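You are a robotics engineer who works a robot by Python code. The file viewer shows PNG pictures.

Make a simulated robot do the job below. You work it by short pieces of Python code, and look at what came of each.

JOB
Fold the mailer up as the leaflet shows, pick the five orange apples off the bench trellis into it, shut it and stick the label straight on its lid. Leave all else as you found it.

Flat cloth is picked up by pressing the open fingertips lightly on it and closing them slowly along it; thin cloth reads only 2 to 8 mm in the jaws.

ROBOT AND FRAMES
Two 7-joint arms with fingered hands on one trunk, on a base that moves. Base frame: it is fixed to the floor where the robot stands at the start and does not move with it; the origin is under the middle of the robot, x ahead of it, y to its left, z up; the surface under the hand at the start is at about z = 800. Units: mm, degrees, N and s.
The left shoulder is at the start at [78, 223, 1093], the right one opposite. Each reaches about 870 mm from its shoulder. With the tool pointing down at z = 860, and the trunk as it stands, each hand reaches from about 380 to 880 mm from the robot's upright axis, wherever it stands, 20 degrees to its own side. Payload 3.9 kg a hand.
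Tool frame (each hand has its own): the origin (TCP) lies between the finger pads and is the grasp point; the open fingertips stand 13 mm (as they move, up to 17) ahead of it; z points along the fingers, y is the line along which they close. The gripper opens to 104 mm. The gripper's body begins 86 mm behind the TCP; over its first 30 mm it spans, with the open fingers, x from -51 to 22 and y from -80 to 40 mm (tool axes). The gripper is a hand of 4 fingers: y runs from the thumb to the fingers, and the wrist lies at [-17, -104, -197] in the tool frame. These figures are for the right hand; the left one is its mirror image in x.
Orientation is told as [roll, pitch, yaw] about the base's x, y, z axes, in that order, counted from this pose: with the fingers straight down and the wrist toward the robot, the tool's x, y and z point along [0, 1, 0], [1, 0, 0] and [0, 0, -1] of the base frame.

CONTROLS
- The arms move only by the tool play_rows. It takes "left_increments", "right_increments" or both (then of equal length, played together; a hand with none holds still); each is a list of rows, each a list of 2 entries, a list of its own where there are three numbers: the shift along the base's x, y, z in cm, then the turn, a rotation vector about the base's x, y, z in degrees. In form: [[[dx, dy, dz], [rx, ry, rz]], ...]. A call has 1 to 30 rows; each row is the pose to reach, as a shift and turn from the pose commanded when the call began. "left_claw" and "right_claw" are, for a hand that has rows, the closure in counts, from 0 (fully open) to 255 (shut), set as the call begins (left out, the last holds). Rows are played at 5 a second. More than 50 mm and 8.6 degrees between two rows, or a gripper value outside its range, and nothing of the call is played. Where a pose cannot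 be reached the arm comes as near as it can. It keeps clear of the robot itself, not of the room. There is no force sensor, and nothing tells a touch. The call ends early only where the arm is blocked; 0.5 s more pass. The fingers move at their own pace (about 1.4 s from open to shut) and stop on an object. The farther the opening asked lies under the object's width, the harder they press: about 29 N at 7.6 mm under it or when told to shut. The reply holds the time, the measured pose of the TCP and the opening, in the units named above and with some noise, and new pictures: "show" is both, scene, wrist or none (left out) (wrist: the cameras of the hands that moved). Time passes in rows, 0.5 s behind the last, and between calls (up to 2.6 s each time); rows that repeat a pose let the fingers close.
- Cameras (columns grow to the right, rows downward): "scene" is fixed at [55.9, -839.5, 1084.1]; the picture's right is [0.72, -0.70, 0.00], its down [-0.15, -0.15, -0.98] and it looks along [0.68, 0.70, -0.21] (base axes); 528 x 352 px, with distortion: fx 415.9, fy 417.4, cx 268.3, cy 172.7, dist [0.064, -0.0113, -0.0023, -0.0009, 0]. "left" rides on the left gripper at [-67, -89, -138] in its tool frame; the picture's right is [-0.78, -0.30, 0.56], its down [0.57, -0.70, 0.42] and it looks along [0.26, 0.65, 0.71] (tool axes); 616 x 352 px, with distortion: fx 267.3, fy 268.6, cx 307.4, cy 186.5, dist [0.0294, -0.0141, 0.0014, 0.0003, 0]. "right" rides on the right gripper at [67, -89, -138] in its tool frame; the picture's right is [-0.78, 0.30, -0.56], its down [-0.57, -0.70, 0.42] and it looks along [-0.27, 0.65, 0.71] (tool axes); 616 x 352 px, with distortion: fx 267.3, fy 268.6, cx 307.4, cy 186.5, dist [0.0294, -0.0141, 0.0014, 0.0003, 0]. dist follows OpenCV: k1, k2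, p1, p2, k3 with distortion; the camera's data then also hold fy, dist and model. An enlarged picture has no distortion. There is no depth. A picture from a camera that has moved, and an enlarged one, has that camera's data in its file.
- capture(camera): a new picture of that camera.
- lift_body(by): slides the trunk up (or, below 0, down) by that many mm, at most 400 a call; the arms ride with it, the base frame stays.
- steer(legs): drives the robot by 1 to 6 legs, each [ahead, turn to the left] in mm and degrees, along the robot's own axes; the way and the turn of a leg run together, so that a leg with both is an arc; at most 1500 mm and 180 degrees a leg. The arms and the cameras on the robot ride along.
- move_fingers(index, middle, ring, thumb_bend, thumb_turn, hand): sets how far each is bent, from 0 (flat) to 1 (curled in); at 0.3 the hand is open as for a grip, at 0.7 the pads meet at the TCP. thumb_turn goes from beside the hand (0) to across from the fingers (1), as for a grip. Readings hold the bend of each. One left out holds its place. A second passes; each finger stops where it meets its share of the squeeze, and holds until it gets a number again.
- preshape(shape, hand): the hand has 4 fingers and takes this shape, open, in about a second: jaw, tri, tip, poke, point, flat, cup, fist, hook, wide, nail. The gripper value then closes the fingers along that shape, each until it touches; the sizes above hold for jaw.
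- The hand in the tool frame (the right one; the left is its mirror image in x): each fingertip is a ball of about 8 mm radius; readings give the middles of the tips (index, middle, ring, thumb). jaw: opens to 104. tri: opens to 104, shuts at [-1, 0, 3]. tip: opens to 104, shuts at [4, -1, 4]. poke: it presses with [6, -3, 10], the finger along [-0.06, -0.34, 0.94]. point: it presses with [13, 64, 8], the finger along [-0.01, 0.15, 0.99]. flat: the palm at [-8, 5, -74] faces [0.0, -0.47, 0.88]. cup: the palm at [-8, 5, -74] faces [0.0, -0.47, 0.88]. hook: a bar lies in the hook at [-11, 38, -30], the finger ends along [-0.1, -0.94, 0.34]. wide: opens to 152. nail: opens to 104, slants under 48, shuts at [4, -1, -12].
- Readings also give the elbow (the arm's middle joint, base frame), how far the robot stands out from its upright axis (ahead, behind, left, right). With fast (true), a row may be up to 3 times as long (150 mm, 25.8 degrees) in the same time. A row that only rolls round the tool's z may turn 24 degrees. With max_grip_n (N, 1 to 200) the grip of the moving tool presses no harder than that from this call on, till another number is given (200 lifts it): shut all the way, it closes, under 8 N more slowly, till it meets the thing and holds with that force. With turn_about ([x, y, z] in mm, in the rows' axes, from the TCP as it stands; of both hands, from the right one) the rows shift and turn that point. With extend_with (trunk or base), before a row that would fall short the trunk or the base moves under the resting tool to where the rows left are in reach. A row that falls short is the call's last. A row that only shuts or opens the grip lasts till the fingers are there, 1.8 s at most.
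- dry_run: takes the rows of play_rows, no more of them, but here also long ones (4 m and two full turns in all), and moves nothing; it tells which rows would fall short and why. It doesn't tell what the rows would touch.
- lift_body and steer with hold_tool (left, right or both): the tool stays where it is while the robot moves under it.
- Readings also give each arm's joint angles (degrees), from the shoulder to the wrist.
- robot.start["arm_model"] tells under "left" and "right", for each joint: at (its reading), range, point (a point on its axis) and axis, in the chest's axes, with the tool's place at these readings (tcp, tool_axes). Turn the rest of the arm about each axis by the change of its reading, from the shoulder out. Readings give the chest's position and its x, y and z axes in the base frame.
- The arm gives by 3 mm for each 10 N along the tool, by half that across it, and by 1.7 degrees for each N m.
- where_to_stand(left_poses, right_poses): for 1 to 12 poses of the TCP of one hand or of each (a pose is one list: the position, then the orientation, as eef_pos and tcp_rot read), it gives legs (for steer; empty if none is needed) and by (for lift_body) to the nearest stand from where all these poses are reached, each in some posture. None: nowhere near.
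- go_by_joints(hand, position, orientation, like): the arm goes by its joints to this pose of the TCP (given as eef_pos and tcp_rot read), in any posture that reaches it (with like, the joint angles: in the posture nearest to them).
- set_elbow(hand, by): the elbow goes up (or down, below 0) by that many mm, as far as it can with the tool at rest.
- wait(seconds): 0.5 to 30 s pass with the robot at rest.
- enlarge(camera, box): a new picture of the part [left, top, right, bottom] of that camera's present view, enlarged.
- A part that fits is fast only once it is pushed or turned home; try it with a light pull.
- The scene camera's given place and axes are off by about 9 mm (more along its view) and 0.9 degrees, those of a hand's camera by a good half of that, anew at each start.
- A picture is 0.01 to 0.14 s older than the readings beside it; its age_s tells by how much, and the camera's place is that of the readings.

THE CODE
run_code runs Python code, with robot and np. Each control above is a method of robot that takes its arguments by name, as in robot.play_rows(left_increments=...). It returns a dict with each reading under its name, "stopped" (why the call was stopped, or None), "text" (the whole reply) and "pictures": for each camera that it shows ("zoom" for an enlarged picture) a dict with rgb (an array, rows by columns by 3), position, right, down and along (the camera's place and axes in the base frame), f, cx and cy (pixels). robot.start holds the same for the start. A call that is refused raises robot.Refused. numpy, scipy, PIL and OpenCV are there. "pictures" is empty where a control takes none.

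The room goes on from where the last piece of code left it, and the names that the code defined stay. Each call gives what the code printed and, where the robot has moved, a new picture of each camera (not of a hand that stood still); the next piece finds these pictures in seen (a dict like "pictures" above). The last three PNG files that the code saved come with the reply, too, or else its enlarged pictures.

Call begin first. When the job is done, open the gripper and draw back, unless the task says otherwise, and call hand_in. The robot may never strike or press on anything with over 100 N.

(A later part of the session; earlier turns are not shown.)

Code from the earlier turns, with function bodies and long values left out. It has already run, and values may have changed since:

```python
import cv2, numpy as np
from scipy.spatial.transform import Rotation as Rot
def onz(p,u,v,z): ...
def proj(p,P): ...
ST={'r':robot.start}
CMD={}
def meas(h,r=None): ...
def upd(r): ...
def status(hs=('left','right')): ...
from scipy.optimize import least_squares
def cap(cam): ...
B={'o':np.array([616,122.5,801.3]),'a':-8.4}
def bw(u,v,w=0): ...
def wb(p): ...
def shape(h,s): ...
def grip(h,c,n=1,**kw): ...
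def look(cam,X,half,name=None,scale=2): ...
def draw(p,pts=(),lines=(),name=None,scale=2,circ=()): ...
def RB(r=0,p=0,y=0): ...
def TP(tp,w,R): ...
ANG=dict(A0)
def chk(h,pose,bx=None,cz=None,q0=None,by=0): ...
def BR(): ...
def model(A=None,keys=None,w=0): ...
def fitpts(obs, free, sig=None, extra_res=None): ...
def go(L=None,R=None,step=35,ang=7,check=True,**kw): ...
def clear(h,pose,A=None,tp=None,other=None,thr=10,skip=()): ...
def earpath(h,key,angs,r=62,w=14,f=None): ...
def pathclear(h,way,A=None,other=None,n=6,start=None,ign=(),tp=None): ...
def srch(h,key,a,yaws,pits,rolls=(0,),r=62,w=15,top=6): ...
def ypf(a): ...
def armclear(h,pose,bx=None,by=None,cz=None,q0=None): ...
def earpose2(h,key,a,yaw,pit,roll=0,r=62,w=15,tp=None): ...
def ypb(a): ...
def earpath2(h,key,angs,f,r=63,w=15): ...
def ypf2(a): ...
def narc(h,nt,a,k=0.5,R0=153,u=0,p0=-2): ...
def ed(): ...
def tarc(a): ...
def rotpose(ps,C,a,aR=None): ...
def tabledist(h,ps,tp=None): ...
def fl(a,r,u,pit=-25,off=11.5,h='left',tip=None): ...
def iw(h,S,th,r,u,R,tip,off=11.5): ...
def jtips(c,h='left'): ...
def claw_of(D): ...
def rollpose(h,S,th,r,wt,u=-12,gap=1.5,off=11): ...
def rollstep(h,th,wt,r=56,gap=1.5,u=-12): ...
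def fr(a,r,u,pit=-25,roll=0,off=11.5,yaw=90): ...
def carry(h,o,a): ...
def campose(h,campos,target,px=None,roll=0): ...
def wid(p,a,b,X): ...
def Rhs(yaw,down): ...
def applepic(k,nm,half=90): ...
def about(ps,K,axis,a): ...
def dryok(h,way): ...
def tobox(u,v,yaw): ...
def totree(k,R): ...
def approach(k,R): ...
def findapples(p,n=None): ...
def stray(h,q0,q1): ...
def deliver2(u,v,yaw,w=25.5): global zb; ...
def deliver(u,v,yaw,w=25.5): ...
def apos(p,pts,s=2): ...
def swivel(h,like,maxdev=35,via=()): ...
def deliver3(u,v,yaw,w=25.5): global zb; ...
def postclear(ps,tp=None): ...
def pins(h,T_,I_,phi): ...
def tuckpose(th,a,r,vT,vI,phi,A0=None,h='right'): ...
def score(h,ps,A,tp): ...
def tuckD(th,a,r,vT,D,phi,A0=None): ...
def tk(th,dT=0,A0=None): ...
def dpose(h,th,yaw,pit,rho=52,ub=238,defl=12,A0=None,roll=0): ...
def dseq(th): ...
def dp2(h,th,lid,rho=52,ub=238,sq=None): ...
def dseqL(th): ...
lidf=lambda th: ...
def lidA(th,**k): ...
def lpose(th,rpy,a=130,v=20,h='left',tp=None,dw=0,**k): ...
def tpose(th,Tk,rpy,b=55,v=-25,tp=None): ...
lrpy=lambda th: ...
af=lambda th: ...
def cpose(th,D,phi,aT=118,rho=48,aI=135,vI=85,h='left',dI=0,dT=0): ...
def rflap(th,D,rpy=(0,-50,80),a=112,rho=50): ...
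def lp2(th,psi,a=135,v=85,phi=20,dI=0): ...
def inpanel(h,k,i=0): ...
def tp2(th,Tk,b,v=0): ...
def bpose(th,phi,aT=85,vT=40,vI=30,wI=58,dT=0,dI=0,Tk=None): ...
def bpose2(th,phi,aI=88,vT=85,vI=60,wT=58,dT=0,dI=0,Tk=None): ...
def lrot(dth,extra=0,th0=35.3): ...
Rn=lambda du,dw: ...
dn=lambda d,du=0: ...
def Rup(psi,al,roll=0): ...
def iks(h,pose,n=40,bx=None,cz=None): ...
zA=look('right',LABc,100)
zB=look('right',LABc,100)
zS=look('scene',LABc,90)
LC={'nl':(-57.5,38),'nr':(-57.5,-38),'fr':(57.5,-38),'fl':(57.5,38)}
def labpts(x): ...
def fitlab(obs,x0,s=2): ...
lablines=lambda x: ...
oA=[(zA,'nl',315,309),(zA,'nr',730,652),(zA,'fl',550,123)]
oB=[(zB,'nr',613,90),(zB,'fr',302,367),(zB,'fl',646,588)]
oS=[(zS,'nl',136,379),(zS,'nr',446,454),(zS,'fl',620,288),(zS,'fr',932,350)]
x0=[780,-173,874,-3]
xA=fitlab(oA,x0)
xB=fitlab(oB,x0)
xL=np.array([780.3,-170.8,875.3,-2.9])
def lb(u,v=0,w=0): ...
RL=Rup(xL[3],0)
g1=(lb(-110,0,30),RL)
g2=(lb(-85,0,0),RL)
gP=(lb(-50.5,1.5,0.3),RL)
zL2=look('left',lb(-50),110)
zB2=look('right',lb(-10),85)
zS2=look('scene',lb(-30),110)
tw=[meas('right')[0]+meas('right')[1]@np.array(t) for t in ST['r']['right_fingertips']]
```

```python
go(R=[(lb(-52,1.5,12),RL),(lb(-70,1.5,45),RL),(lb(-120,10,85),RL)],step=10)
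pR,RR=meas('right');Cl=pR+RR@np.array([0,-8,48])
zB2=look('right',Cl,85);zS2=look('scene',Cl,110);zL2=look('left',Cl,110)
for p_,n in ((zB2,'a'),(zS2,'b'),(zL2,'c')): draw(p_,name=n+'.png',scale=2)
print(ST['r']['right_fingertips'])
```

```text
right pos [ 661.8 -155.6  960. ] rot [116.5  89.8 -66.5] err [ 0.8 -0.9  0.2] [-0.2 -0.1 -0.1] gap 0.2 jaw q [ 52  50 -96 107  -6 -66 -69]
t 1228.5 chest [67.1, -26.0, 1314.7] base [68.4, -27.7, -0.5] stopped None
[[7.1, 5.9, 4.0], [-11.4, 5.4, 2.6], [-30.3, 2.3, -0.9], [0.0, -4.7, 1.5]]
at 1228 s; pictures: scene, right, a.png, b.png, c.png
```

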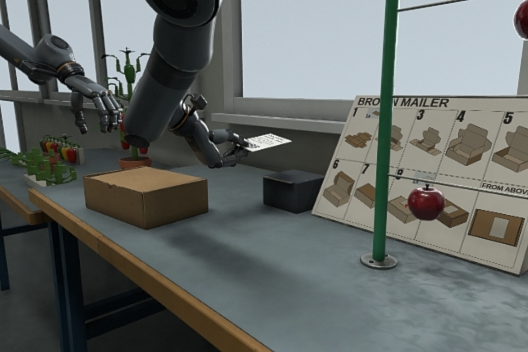

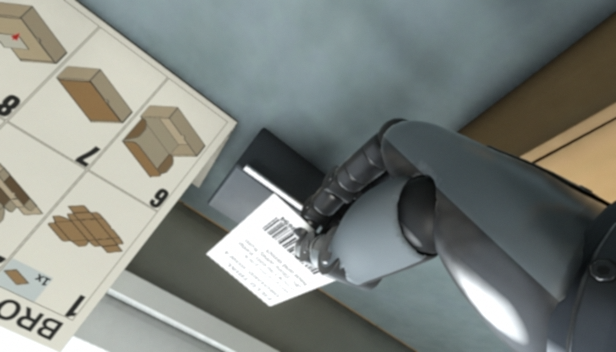

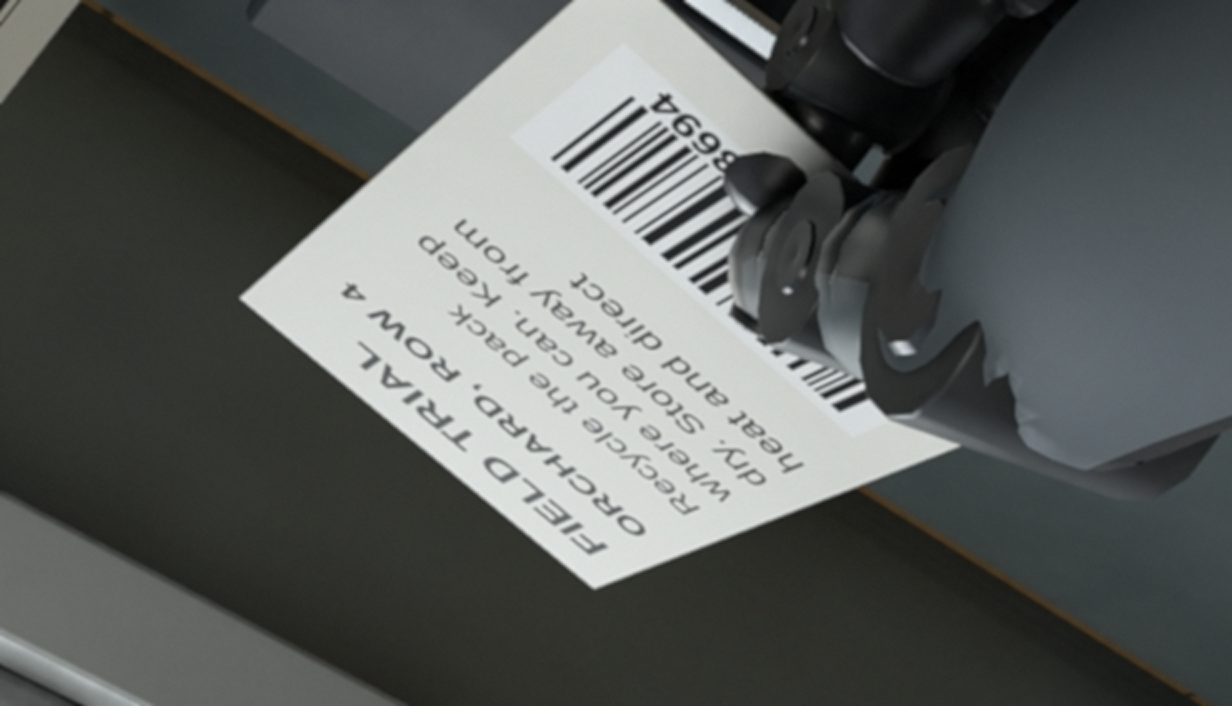

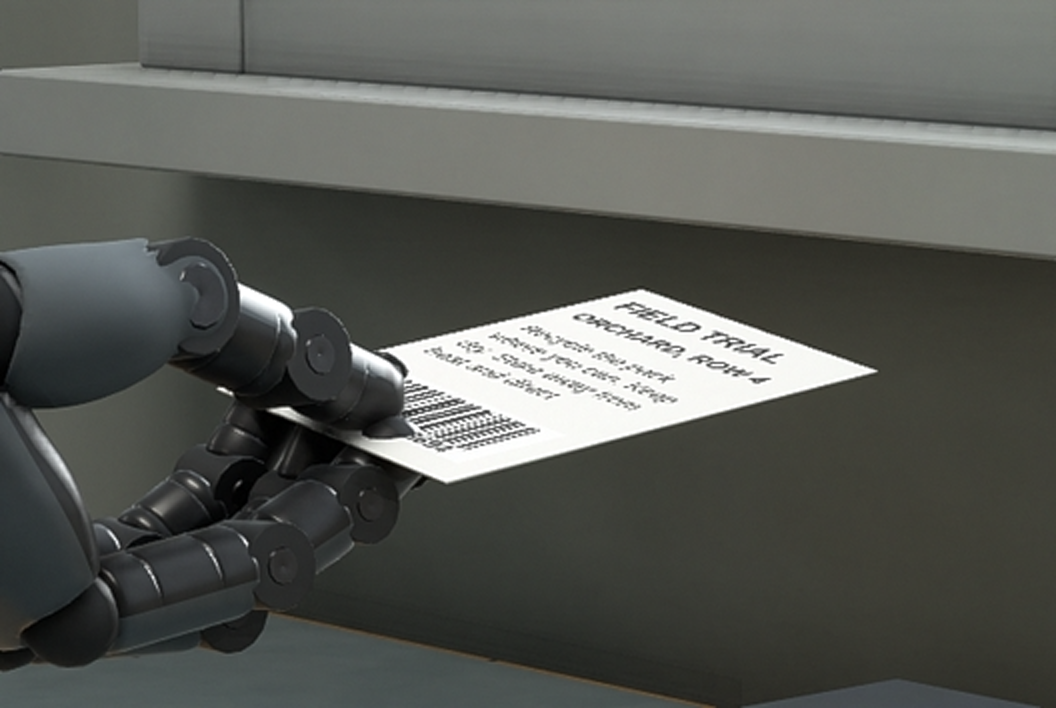

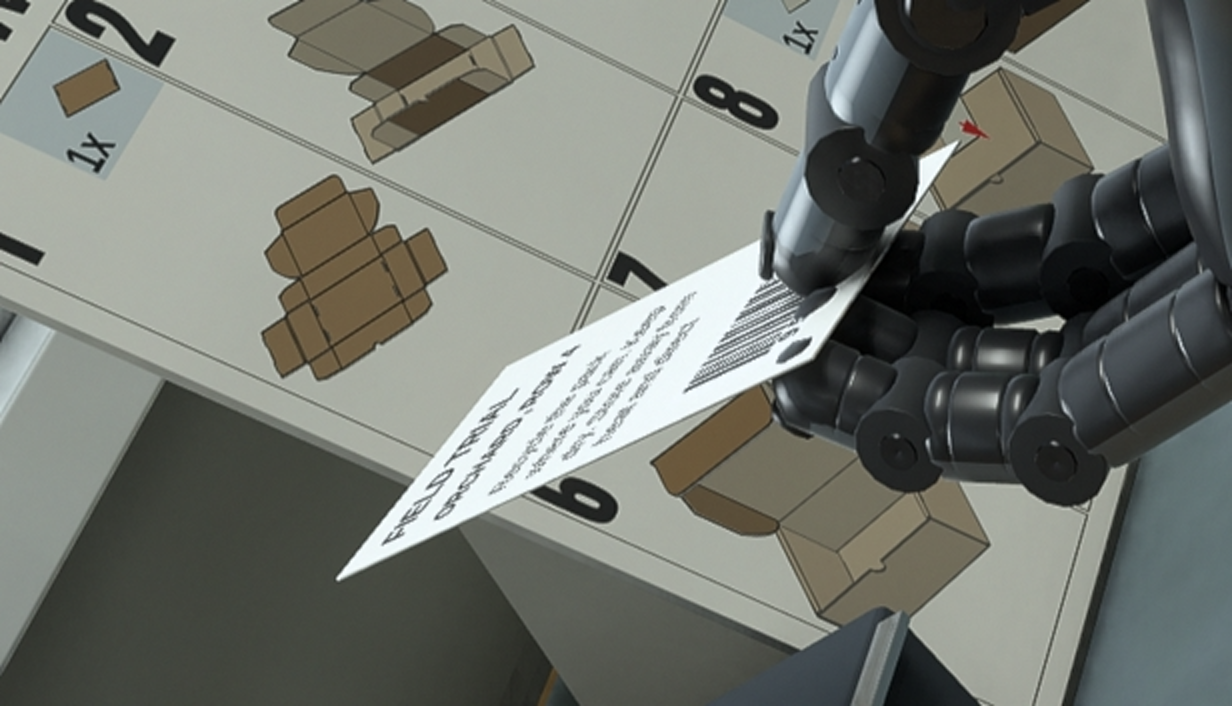

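```python
o3=[(zB2,'fr',240,297),(zB2,'fl',595,589),(zS2,'nr',445,483),(zS2,'fr',878,371),(zS2,'fl',641,290),(zS2,'nl',217,388),(zL2,'nr',959,141),(zL2,'nl',814,361),(zL2,'fl',336,580),(zL2,'fr',517,360)]
xH=fitlab(o3,[*Cl,-3,5,-10])
fitlab(o3[2:6],xH);fitlab(o3[6:],xH)
def labT(x): return np.array(x[:3]),Rot.from_euler('xyz',[x[4],x[5],x[3]],degrees=True).as_matrix()
pc_,Rc_=labT(xH);pR,RR=meas('right')
LH=(RR.T@(pc_-pR),RR.T@Rc_);print(LH[0].round(1),LH[1].round(3))
print('tips in label frame',[(Rc_.T@(pR+RR@np.array(t)-pc_)).round(1) for t in ST['r']['right_fingertips']])
WL=78.0
def lay(tilt,h=0,du=0,dv=0,dy=0):
    Rl=BR()@Rot.from_euler('z',dy,degrees=True).as_matrix()@Rot.from_euler('y',tilt,degrees=True).as_matrix()
    far=bw(57.5+du,-21+dv,WL+h);c=far-Rl@np.array([57.5,0,0])
    Rh=Rl@LH[1].T;return (c-Rh@LH[0],Rh)
for t in (12,14,16,18,20,23):
    p_=lay(t);print(t,wb(p_[0]).round(),clear('right',p_,ANG,thr=14),chk('right',p_))
```

```text
[ 709.6 -162.2  963.9   -5.1    8.6   -6.5] res [-0.4 -2.6 -0.5 -2.9 -1.1  0.5 -1.  -0.3 -0.6 -0.5 -1.   0.6  0.4 -0.3 -0.3 -0.6 -1.6 -0.6 -3.9  1. ]
[ 710.2 -163.   964.    -4.8    8.5   -6. ] res [ 0.1 -0.1 -0.1  0.1  0.1 -0.1 -0.1  0.1]
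[ 711.3 -165.8  962.    -6.3    8.3   -5.7] res [ 0.9 -0.3 -0.8  0.3  0.8 -0.4 -0.9  0.5]
[ 4.1 -3.8 48.1] [[ 0.  -1.   0.1]
 [-0.1 -0.2 -1. ]
 [ 1.   0.  -0.1]]
tips in label frame [array([-44.8,  -5.3,  -4. ]), array([-46.8,  13. ,  -6.1]), array([-50.6,  32.1,  -5.4]), array([-46.4,   3.2,   5.6])]
12 [-46. -19. 101.] {'F:index': -5, 'F:middle': -8, 'F:ring': -7, 'Lid:index': -5, 'Lid:indextip': 1, 'Lid:middle': -9, 'Lid:middletip': -1, 'Lid:ring': -9, 'Lid:ringtip': -1, 'Tk:index': -4, 'Tk:middle': -8, 'Tk:middletip': 12, 'Tk:ring': -7, 'Tk:ringtip': 10} q [  49.   20. -101.  109.   10.  -91.  -78.] e 0 0 elbow [ 367. -294. 1133.] wrist [ 328.   45. 1061.]
14 [-45. -19. 105.] {'F:index': 0, 'F:middle': -4, 'F:ring': -4, 'Lid:index': -1, 'Lid:indextip': 5, 'Lid:middle': -5, 'Lid:middletip': 3, 'Lid:ring': -5, 'Lid:ringtip': 3, 'Tk:index': 1, 'Tk:middle': -4, 'Tk:middletip': 14, 'Tk:ring': -4, 'Tk:ringtip': 12} q [  50.   21. -100.  110.   13.  -91.  -79.] e 0 0 elbow [ 371. -295. 1138.] wrist [ 334.   45. 1070.]
16 [-44. -19. 108.] {'F:index': 5, 'F:middle': 0, 'F:ring': 1, 'Lid:index': 4, 'Lid:indextip': 9, 'Lid:middle': 0, 'Lid:middletip': 7, 'Lid:ring': -1, 'Lid:ringtip': 7, 'Tk:index': 5, 'Tk:middle': 1, 'Tk:ring': 0} q [ 51.  21. -99. 111.  16. -91. -79.] e 0 0 elbow [ 375. -296. 1142.] wrist [ 341.   46. 1079.]
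18 [-43. -19. 112.] {'F:index': 10, 'F:middle': 5, 'F:ring': 5, 'Lid:index': 9, 'Lid:indextip': 13, 'Lid:middle': 4, 'Lid:middletip': 11, 'Lid:ring': 4, 'Lid:ringtip': 11, 'Tk:index': 10, 'Tk:middle': 5, 'Tk:ring': 5} q [ 52.  22. -97. 112.  19. -91. -80.] e 0 0 elbow [ 378. -297. 1147.] wrist [ 348.   46. 1087.]
20 [-42. -19. 115.] {'F:middle': 10, 'F:ring': 10, 'Lid:index': 13, 'Lid:middle': 9, 'Lid:ring': 8, 'Tk:middle': 10, 'Tk:ring': 10} q [ 53.  22. -96. 112.  22. -91. -81.] e 0 0 elbow [ 382. -297. 1152.] wrist [ 356.   47. 1095.]
23 [-39. -19. 120.] {} q [ 54.  23. -94. 113.  27. -91. -83.] e 0 0 elbow [ 386. -298. 1159.] wrist [ 367.   48. 1107.]
at 1228 s; pictures: none, as the robot has not moved
```

```python
shape('left','point')
pm=lay(10,h=75,du=20,dv=-90);p1=lay(20,h=50);p2=lay(20,h=15)
pathclear('right',[pm,p1,p2],ANG,CMD['left']);r_=dryok('right',[pm,p1,p2]);print(r_)
if r_=='ok':
    go(R=[pm,p1],step=20,ang=4);go(R=[p2],step=10)
    upd(robot.wait(seconds=0.6))
    zS3=look('scene',bw(0,0,70),175);zL3=look('left',bw(0,-10,80),190);zR3=cap('right')
    def labnow():
        pR,RR=meas('right');c=pR+RR@LH[0];Rl=RR@LH[1]
        return [np.array([c+Rl@np.array([*LC[k],0]) for k in ('nl','nr','fr','fl','nl')])]
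    tgt=lambda:[np.array([bw(u,v-21,WL) for u,v in [LC[k] for k in ('nl','nr','fr','fl','nl')]])]
    draw(zS3,name='a.png',scale=2);draw(zL3,name='b.png',scale=2);draw(zR3,lines=labnow()+tgt()+model(ANG,['Lid']),name='c.png',scale=2)
```

```text
left point [[-13.4, 65.6, -1.3], [10.8, -6.3, -50.3], [29.7, -9.8, -59.2], [-21.1, 31.8, -26.9]] [0.27, 0.96, 0.98, 0.97, 0.82] 0.1
  -> [ -27. -109.  173.] {}
  -> [-42. -19. 165.] {}
  -> [-42. -19. 130.] {}
ok
right pos [489.1  23.7 966.4] rot [  16.2   62.3 -156.6] err [ 0.6 -4.  -0.4] [-0.2 -0.1 -0. ] gap 0.2 jaw q [ 56  24 -92 120  27 -96 -82]
t 1233.5 chest [67.3, -26.2, 1314.8] base [68.4, -27.7, -0.5] stopped None
right pos [487.7  26.1 932. ] rot [  16.2   62.3 -156.6] err [-0.8 -1.6  0.2] [-0.2 -0.1 -0. ] gap 0.2 jaw q [ 54  23 -95 115  24 -92 -81]
t 1234.7 chest [67.4, -26.0, 1314.8] base [68.4, -27.7, -0.5] stopped None
at 1235 s; pictures: scene, right, left, a.png, b.png, c.png
```

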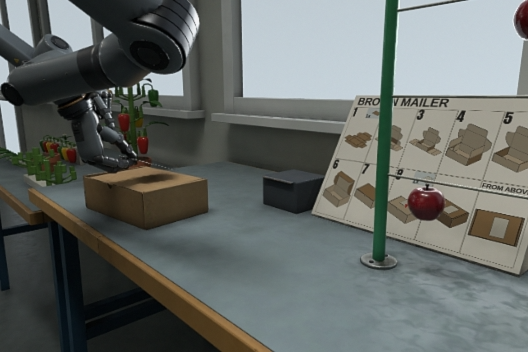

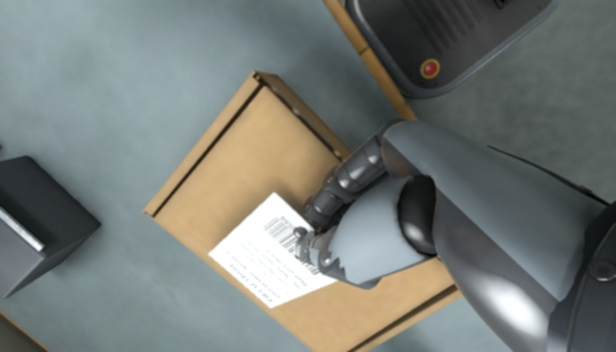

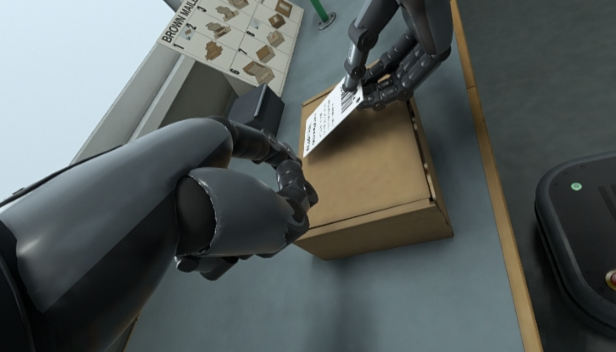

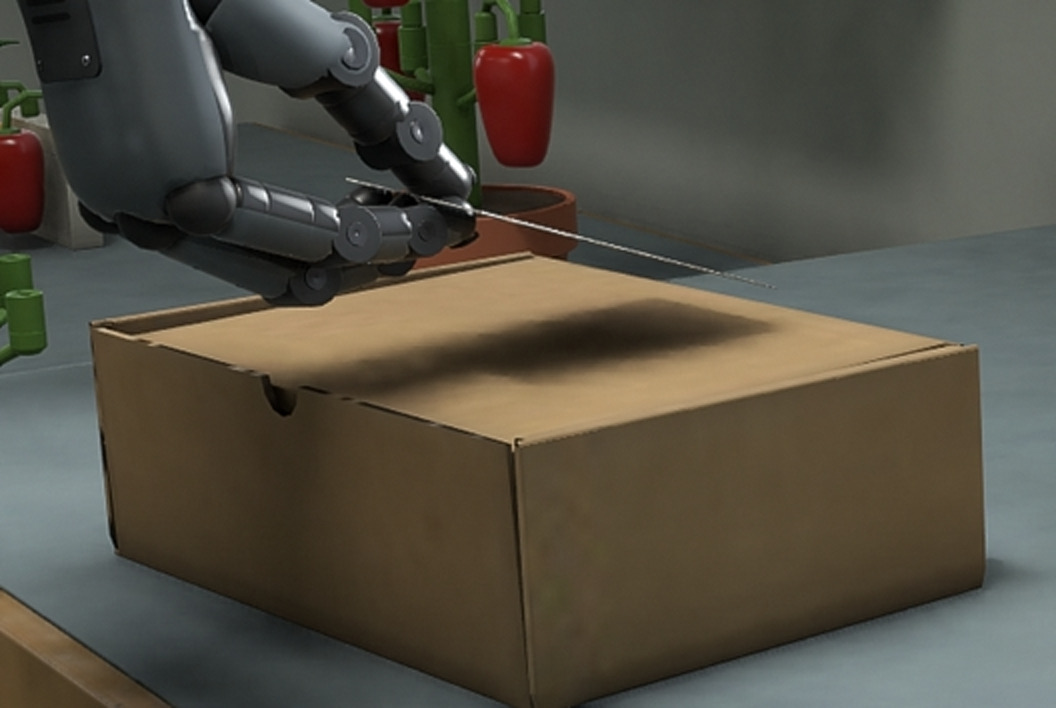

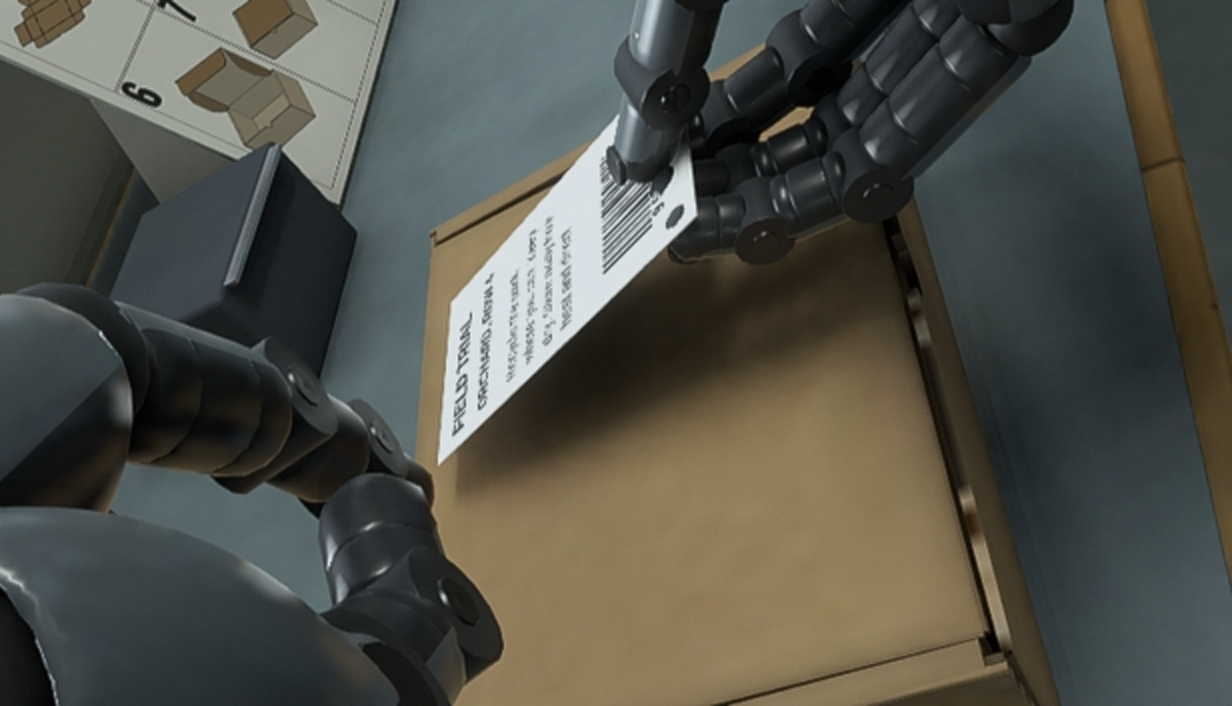

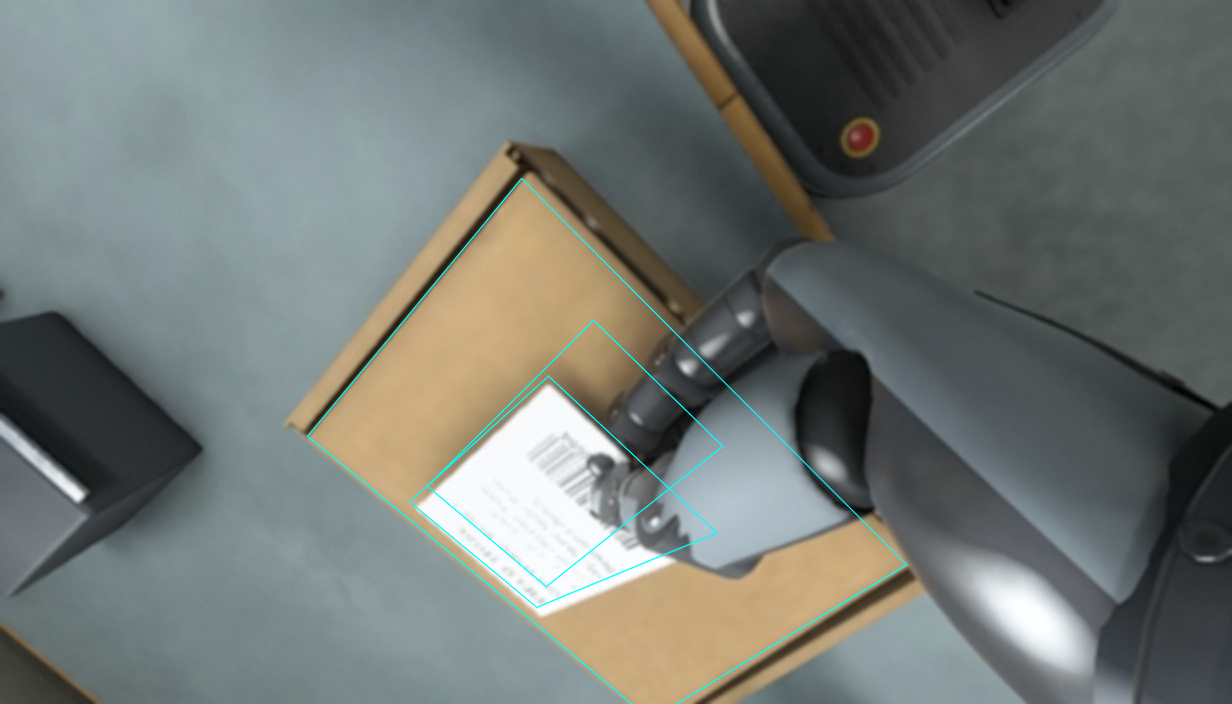

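```python
obsb=[(zS3,'floor',-83,127.5,114,552,2,-2.5),(zS3,'floor',83,-127.5,985,586,2,-2.5),
(zS3,'floor',-83,128,90,323,2,77.5),(zS3,'floor',-82,-128,519,441,2,77.5),(zS3,'floor',82,-128,978,346,2,77.5),(zS3,'floor',82,128,533,252,2,77.5)]
Bk_=(B['o'].copy(),B['a'])
fitpts(obsb,['x','y','a'])
Bs_=(B['o'].copy(),B['a'])
fitpts([(zR3,'floor',-82,-128,510,142,2,77.5),(zR3,'floor',82,-128,286,424,2,77.5)],['x','y','a'])
B['o']=(Bk_[0]+Bs_[0])/2;B['a']=(Bk_[1]+Bs_[1])/2;print(B)
go(R=[lay(20,h=3.5)],step=5)
upd(robot.wait(seconds=0.6))
zS3=look('scene',bw(20,-20,85),110);zR3=look('right',bw(55,-21,80),130);zL3=look('left',bw(40,-21,80),120)
draw(zS3,name='a.png',scale=2);draw(zR3,name='b.png',scale=2);draw(zL3,name='c.png',scale=2)
```

```text
{'x': 528.7, 'y': 48.7, 'a': 3.6} res [ 0.6  0.3  0.   0.6  1.2 -0.6  0.3  0.7 -0.9  0.4 -1.5 -0. ]
{'x': 527.3, 'y': 51.9, 'a': 4.2} res [-0.6  0.6  0.6 -0.8]
{'o': array([528.7,  48.9, 801.5]), 'a': 3.85658262564891, 'p': 0.0, 'r': 0.0}
right pos [487.8  26.4 920. ] rot [  16.2   62.3 -156.6] err [-0.6 -1.3 -0.3] [-0.2 -0.1  0.2] gap 0.2 jaw q [ 54  22 -96 113  23 -91 -81]
t 1236.3 chest [67.2, -25.9, 1314.8] base [68.4, -27.7, -0.5] stopped None
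at 1237 s; pictures: scene, right, a.png, b.png, c.png
```

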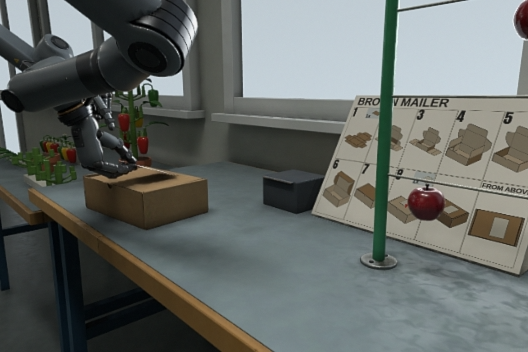

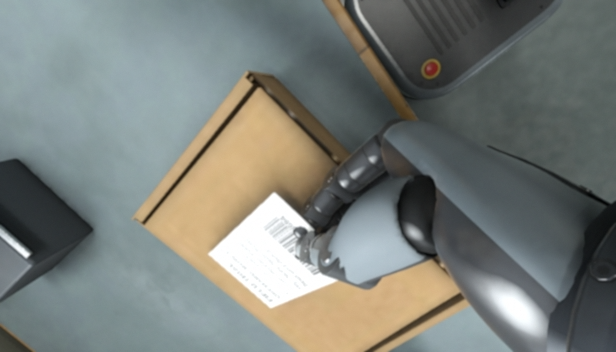

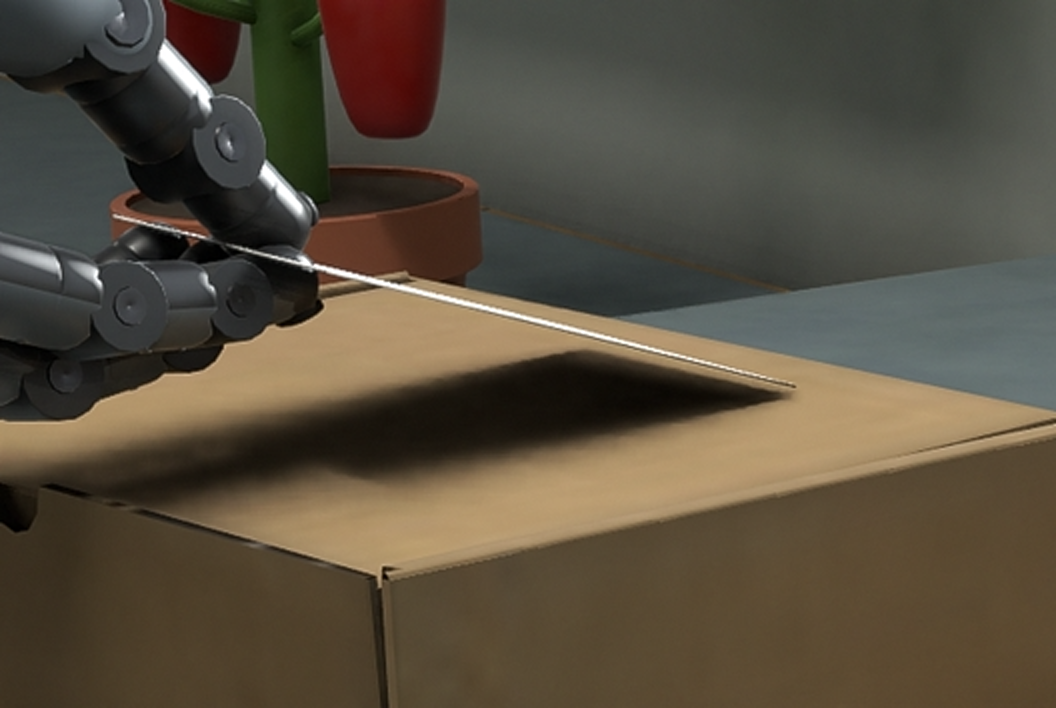

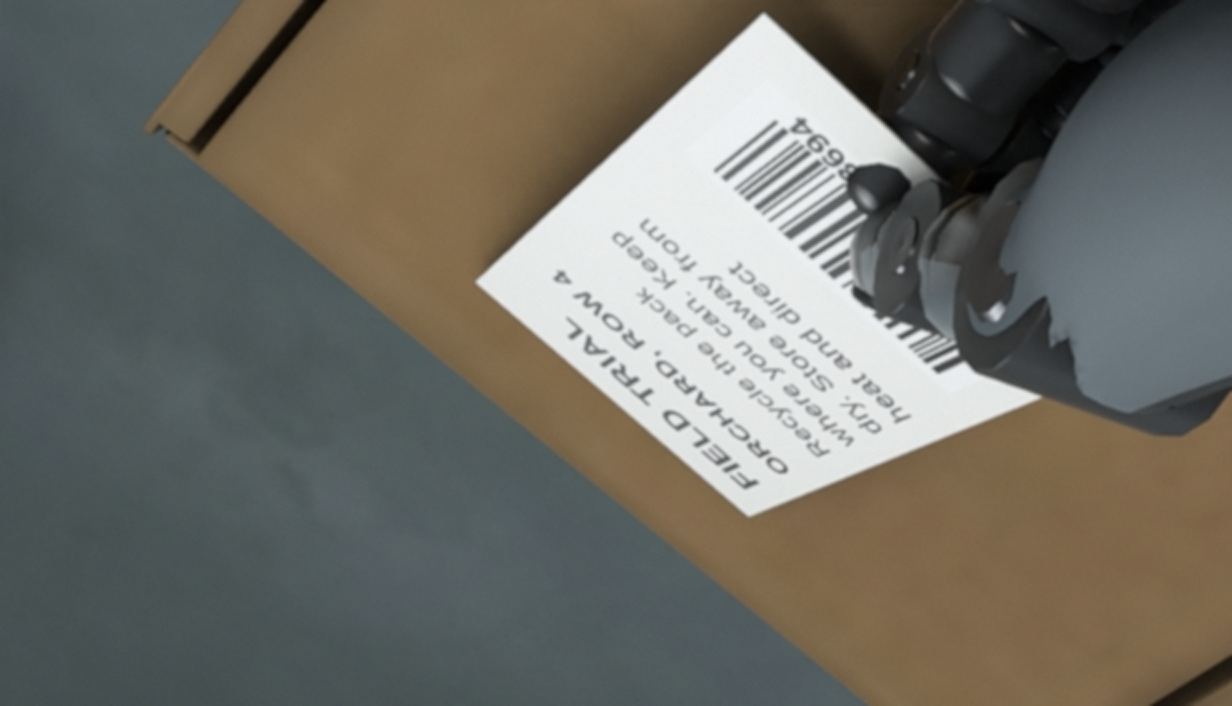

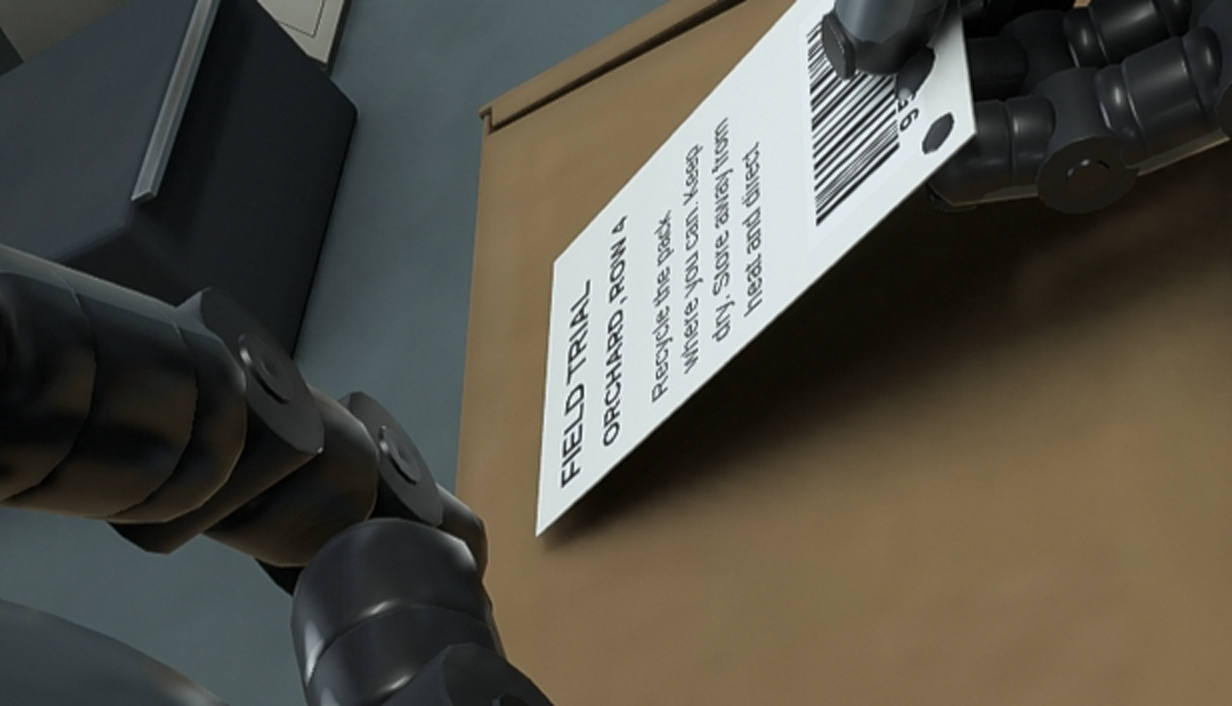

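```python
zl_=801.5+78
def up(p,c,r,h=0): return wb(onz(p,(c+0.5)/2-0.5,(r+0.5)/2-0.5,zl_+h))[:2]
for nm,p_,e1,e2,c1,c2,re in (('R',zR3,(199,158),(865,706),(476,281),(750,517),(202,152)),('L',zL3,(482,135),(457,490),(554,262),(537,537),(495,131))):
    E1,E2=up(p_,*e1,-0.7),up(p_,*e2,-0.7);C1,C2=up(p_,*c1,3),up(p_,*c2,3);RE=up(p_,*re)
    an=lambda a,b:np.degrees(np.arctan2(-(b-a)[0],(b-a)[1]))
    mid=(C1+C2)/2;ub=np.interp(mid[1],[E1[1],E2[1]],[E1[0],E2[0]])
    print(nm,E1.round(1),E2.round(1),C1.round(1),C2.round(1),'edge ang',an(E1,E2).round(1),'label ang',an(C1,C2).round(1),'gap to back',(ub-mid[0]).round(1),'centre from lid right edge',(mid[1]-RE[1]).round(1),'width',np.linalg.norm(C2-C1).round(1))
print(up(zR3,1190,678))
```

```text
R [  82.5 -113.5] [84.4 79.7] [ 57.7 -55.8] [59.5 22.1] edge ang -0.6 label ang -1.3 gap to back 24.9 centre from lid right edge 96.8 width 78.0
L [  81.7 -117.2] [80.5 -8.4] [ 56.1 -56.5] [56.9 16.7] edge ang 0.6 label ang -0.6 gap to back 24.1 centre from lid right edge 95.0 width 73.2
[ 18.6 117.4]
at 1237 s; pictures: none, as the robot has not moved
```

```python
pLay=lay(20,h=0.3,dv=-1,dy=0.9)
go(R=[lay(20,h=2,dv=-1,dy=0.9),pLay],step=3)
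tplp=np.array(ST['r']['left_fingertips'][0]);print(tplp)
RLf=RB(0,-8,-95)
lf=lambda u,v,w:TP(tplp,bw(u,v,w),RLf)
lw=[lf(51,90,170),lf(52,-21,135),lf(52,-21,100)]
pathclear('left',lw,ANG,CMD['right']);r_=dryok('left',lw);print(r_,chk('left',lw[-1]))
if r_=='ok':
    go(L=lw,step=25)
    upd(robot.wait(seconds=0.6))
    zS3=look('scene',bw(20,-20,85),110);zR3=look('right',bw(55,-21,80),130);zL3=cap('left')
    tw=[meas('left')[0]+meas('left')[1]@np.array(ST['r']['left_fingertips'][0])];print(wb(tw[0]).round(1),ST['r']['left_fingertips'][0])
    draw(zS3,circ=tw,name='a.png',scale=2);draw(zR3,circ=tw,name='b.png',scale=2);draw(zL3,circ=tw,name='c.png',scale=1.5)
```

```text
right pos [489.2  24.2 917.6] rot [  16.2   62.1 -156.1] err [ 0.6 -0.9  0.5] [-0.3  0.1 -0.2] gap 0.2 jaw q [ 54  23 -97 113  23 -90 -81]
t 1237.7 chest [67.2, -25.7, 1314.8] base [68.4, -27.7, -0.5] stopped None
[-13.   62.9   0.2]
  -> [ 69. 151. 161.] {}
  -> [ 70.  40. 126.] {}
  -> [70. 40. 91.] {}
ok q [ 52.  55. -83.  73. -41.  47.  81.] e 0 0 elbow [ 352.  384. 1226.] wrist [ 616.  224. 1073.]
left pos [598.2  91.7 892.8] rot [  0.   -7.8 -91.1] err [ 2.  -1.8 -0.1] [ 0.2 -0.   0. ] gap 0.1 point q [ 52  55 -82  73 -42  47  83]
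t 1240.3 chest [67.1, -26.6, 1310.6] base [68.4, -27.7, -0.5] stopped None
[ 53.9 -22.7 100.1] [-13.0, 62.9, 0.2]
at 1241 s; pictures: scene, left, a.png, b.png, c.png
```

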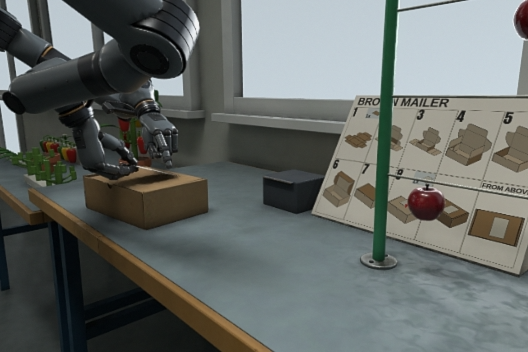

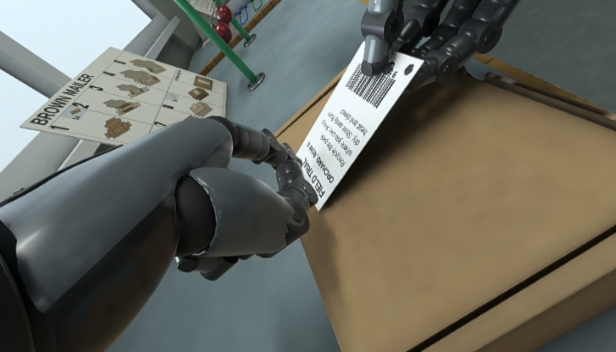

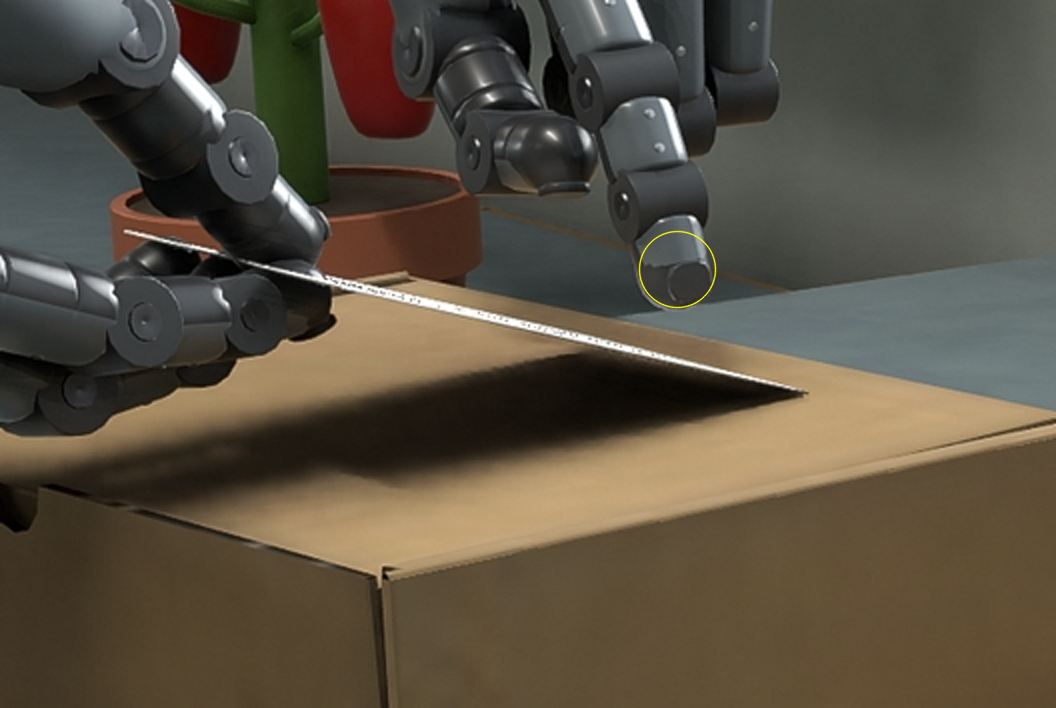

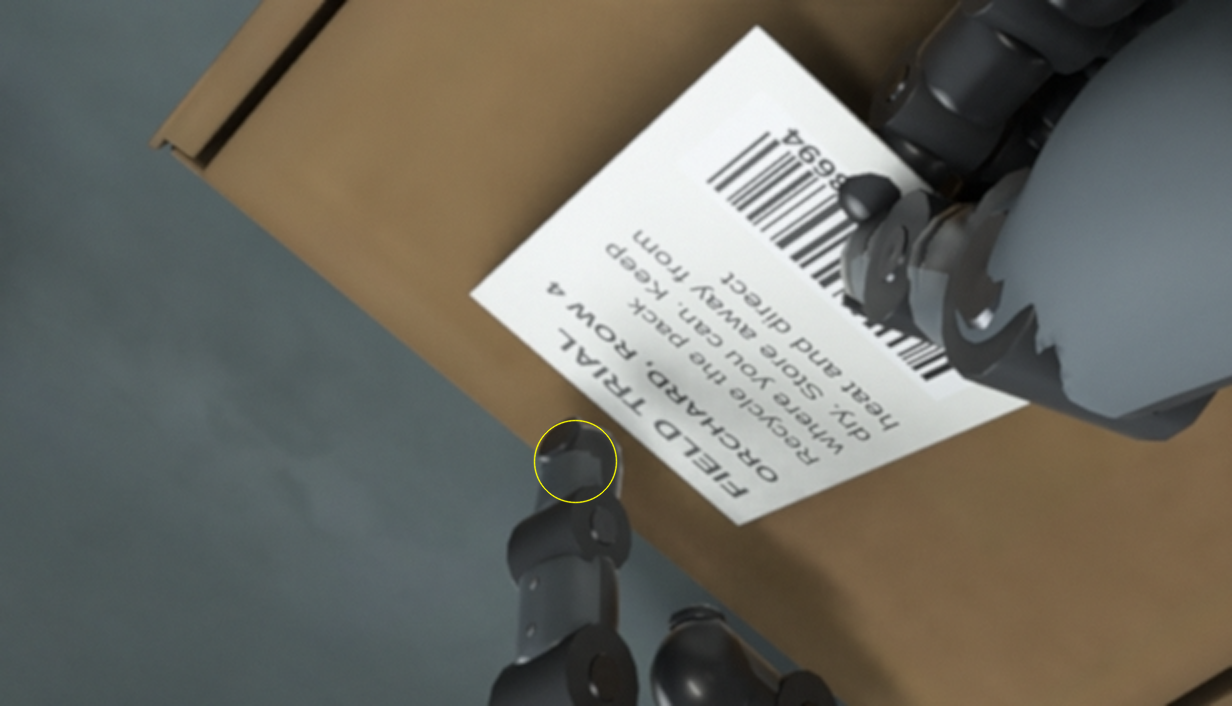

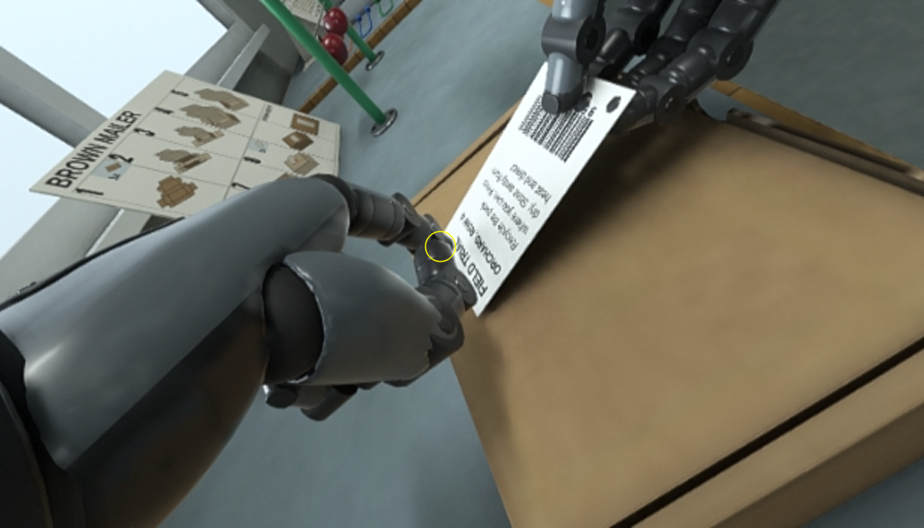

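```python
go(L=[lf(48,-20,95),lf(48,-20,90),lf(48,-20,87.5)],step=3)
r=upd(robot.move_fingers(thumb_bend=0.58,hand='right'));print(r['right_fingertips'],r['right_bend'])
zS3=look('scene',bw(0,-20,85),120);zR3=look('right',bw(45,-21,80),130);zL3=cap('left')
tw=[meas('left')[0]+meas('left')[1]@np.array(ST['r']['left_fingertips'][0])];print(wb(tw[0]).round(1),ST['r']['left_fingertips'][0])
draw(zS3,name='a.png',scale=2);draw(zR3,name='b.png',scale=2);draw(zL3,name='c.png',scale=1.5)
```

```text
left pos [594.7  94.2 881.9] rot [  0.1  -8.  -91. ] err [ 2.6 -0.   1.5] [-0.  -0.1  0.2] gap 0.1 point q [ 50  55 -82  72 -42  47  81]
t 1242.3 chest [66.7, -26.2, 1310.7] base [68.4, -27.7, -0.5] stopped None
[[8.1, 7.2, 3.7], [-11.1, 5.1, 3.3], [-30.3, 2.8, -1.0], [-4.3, -26.2, 3.2]] [0.7, 0.71, 0.71, 0.6, 1.0]
[ 49.1 -20.8  90.1] [-13.4, 63.2, -1.1]
at 1243 s; pictures: scene, right, left, a.png, b.png, c.png
```

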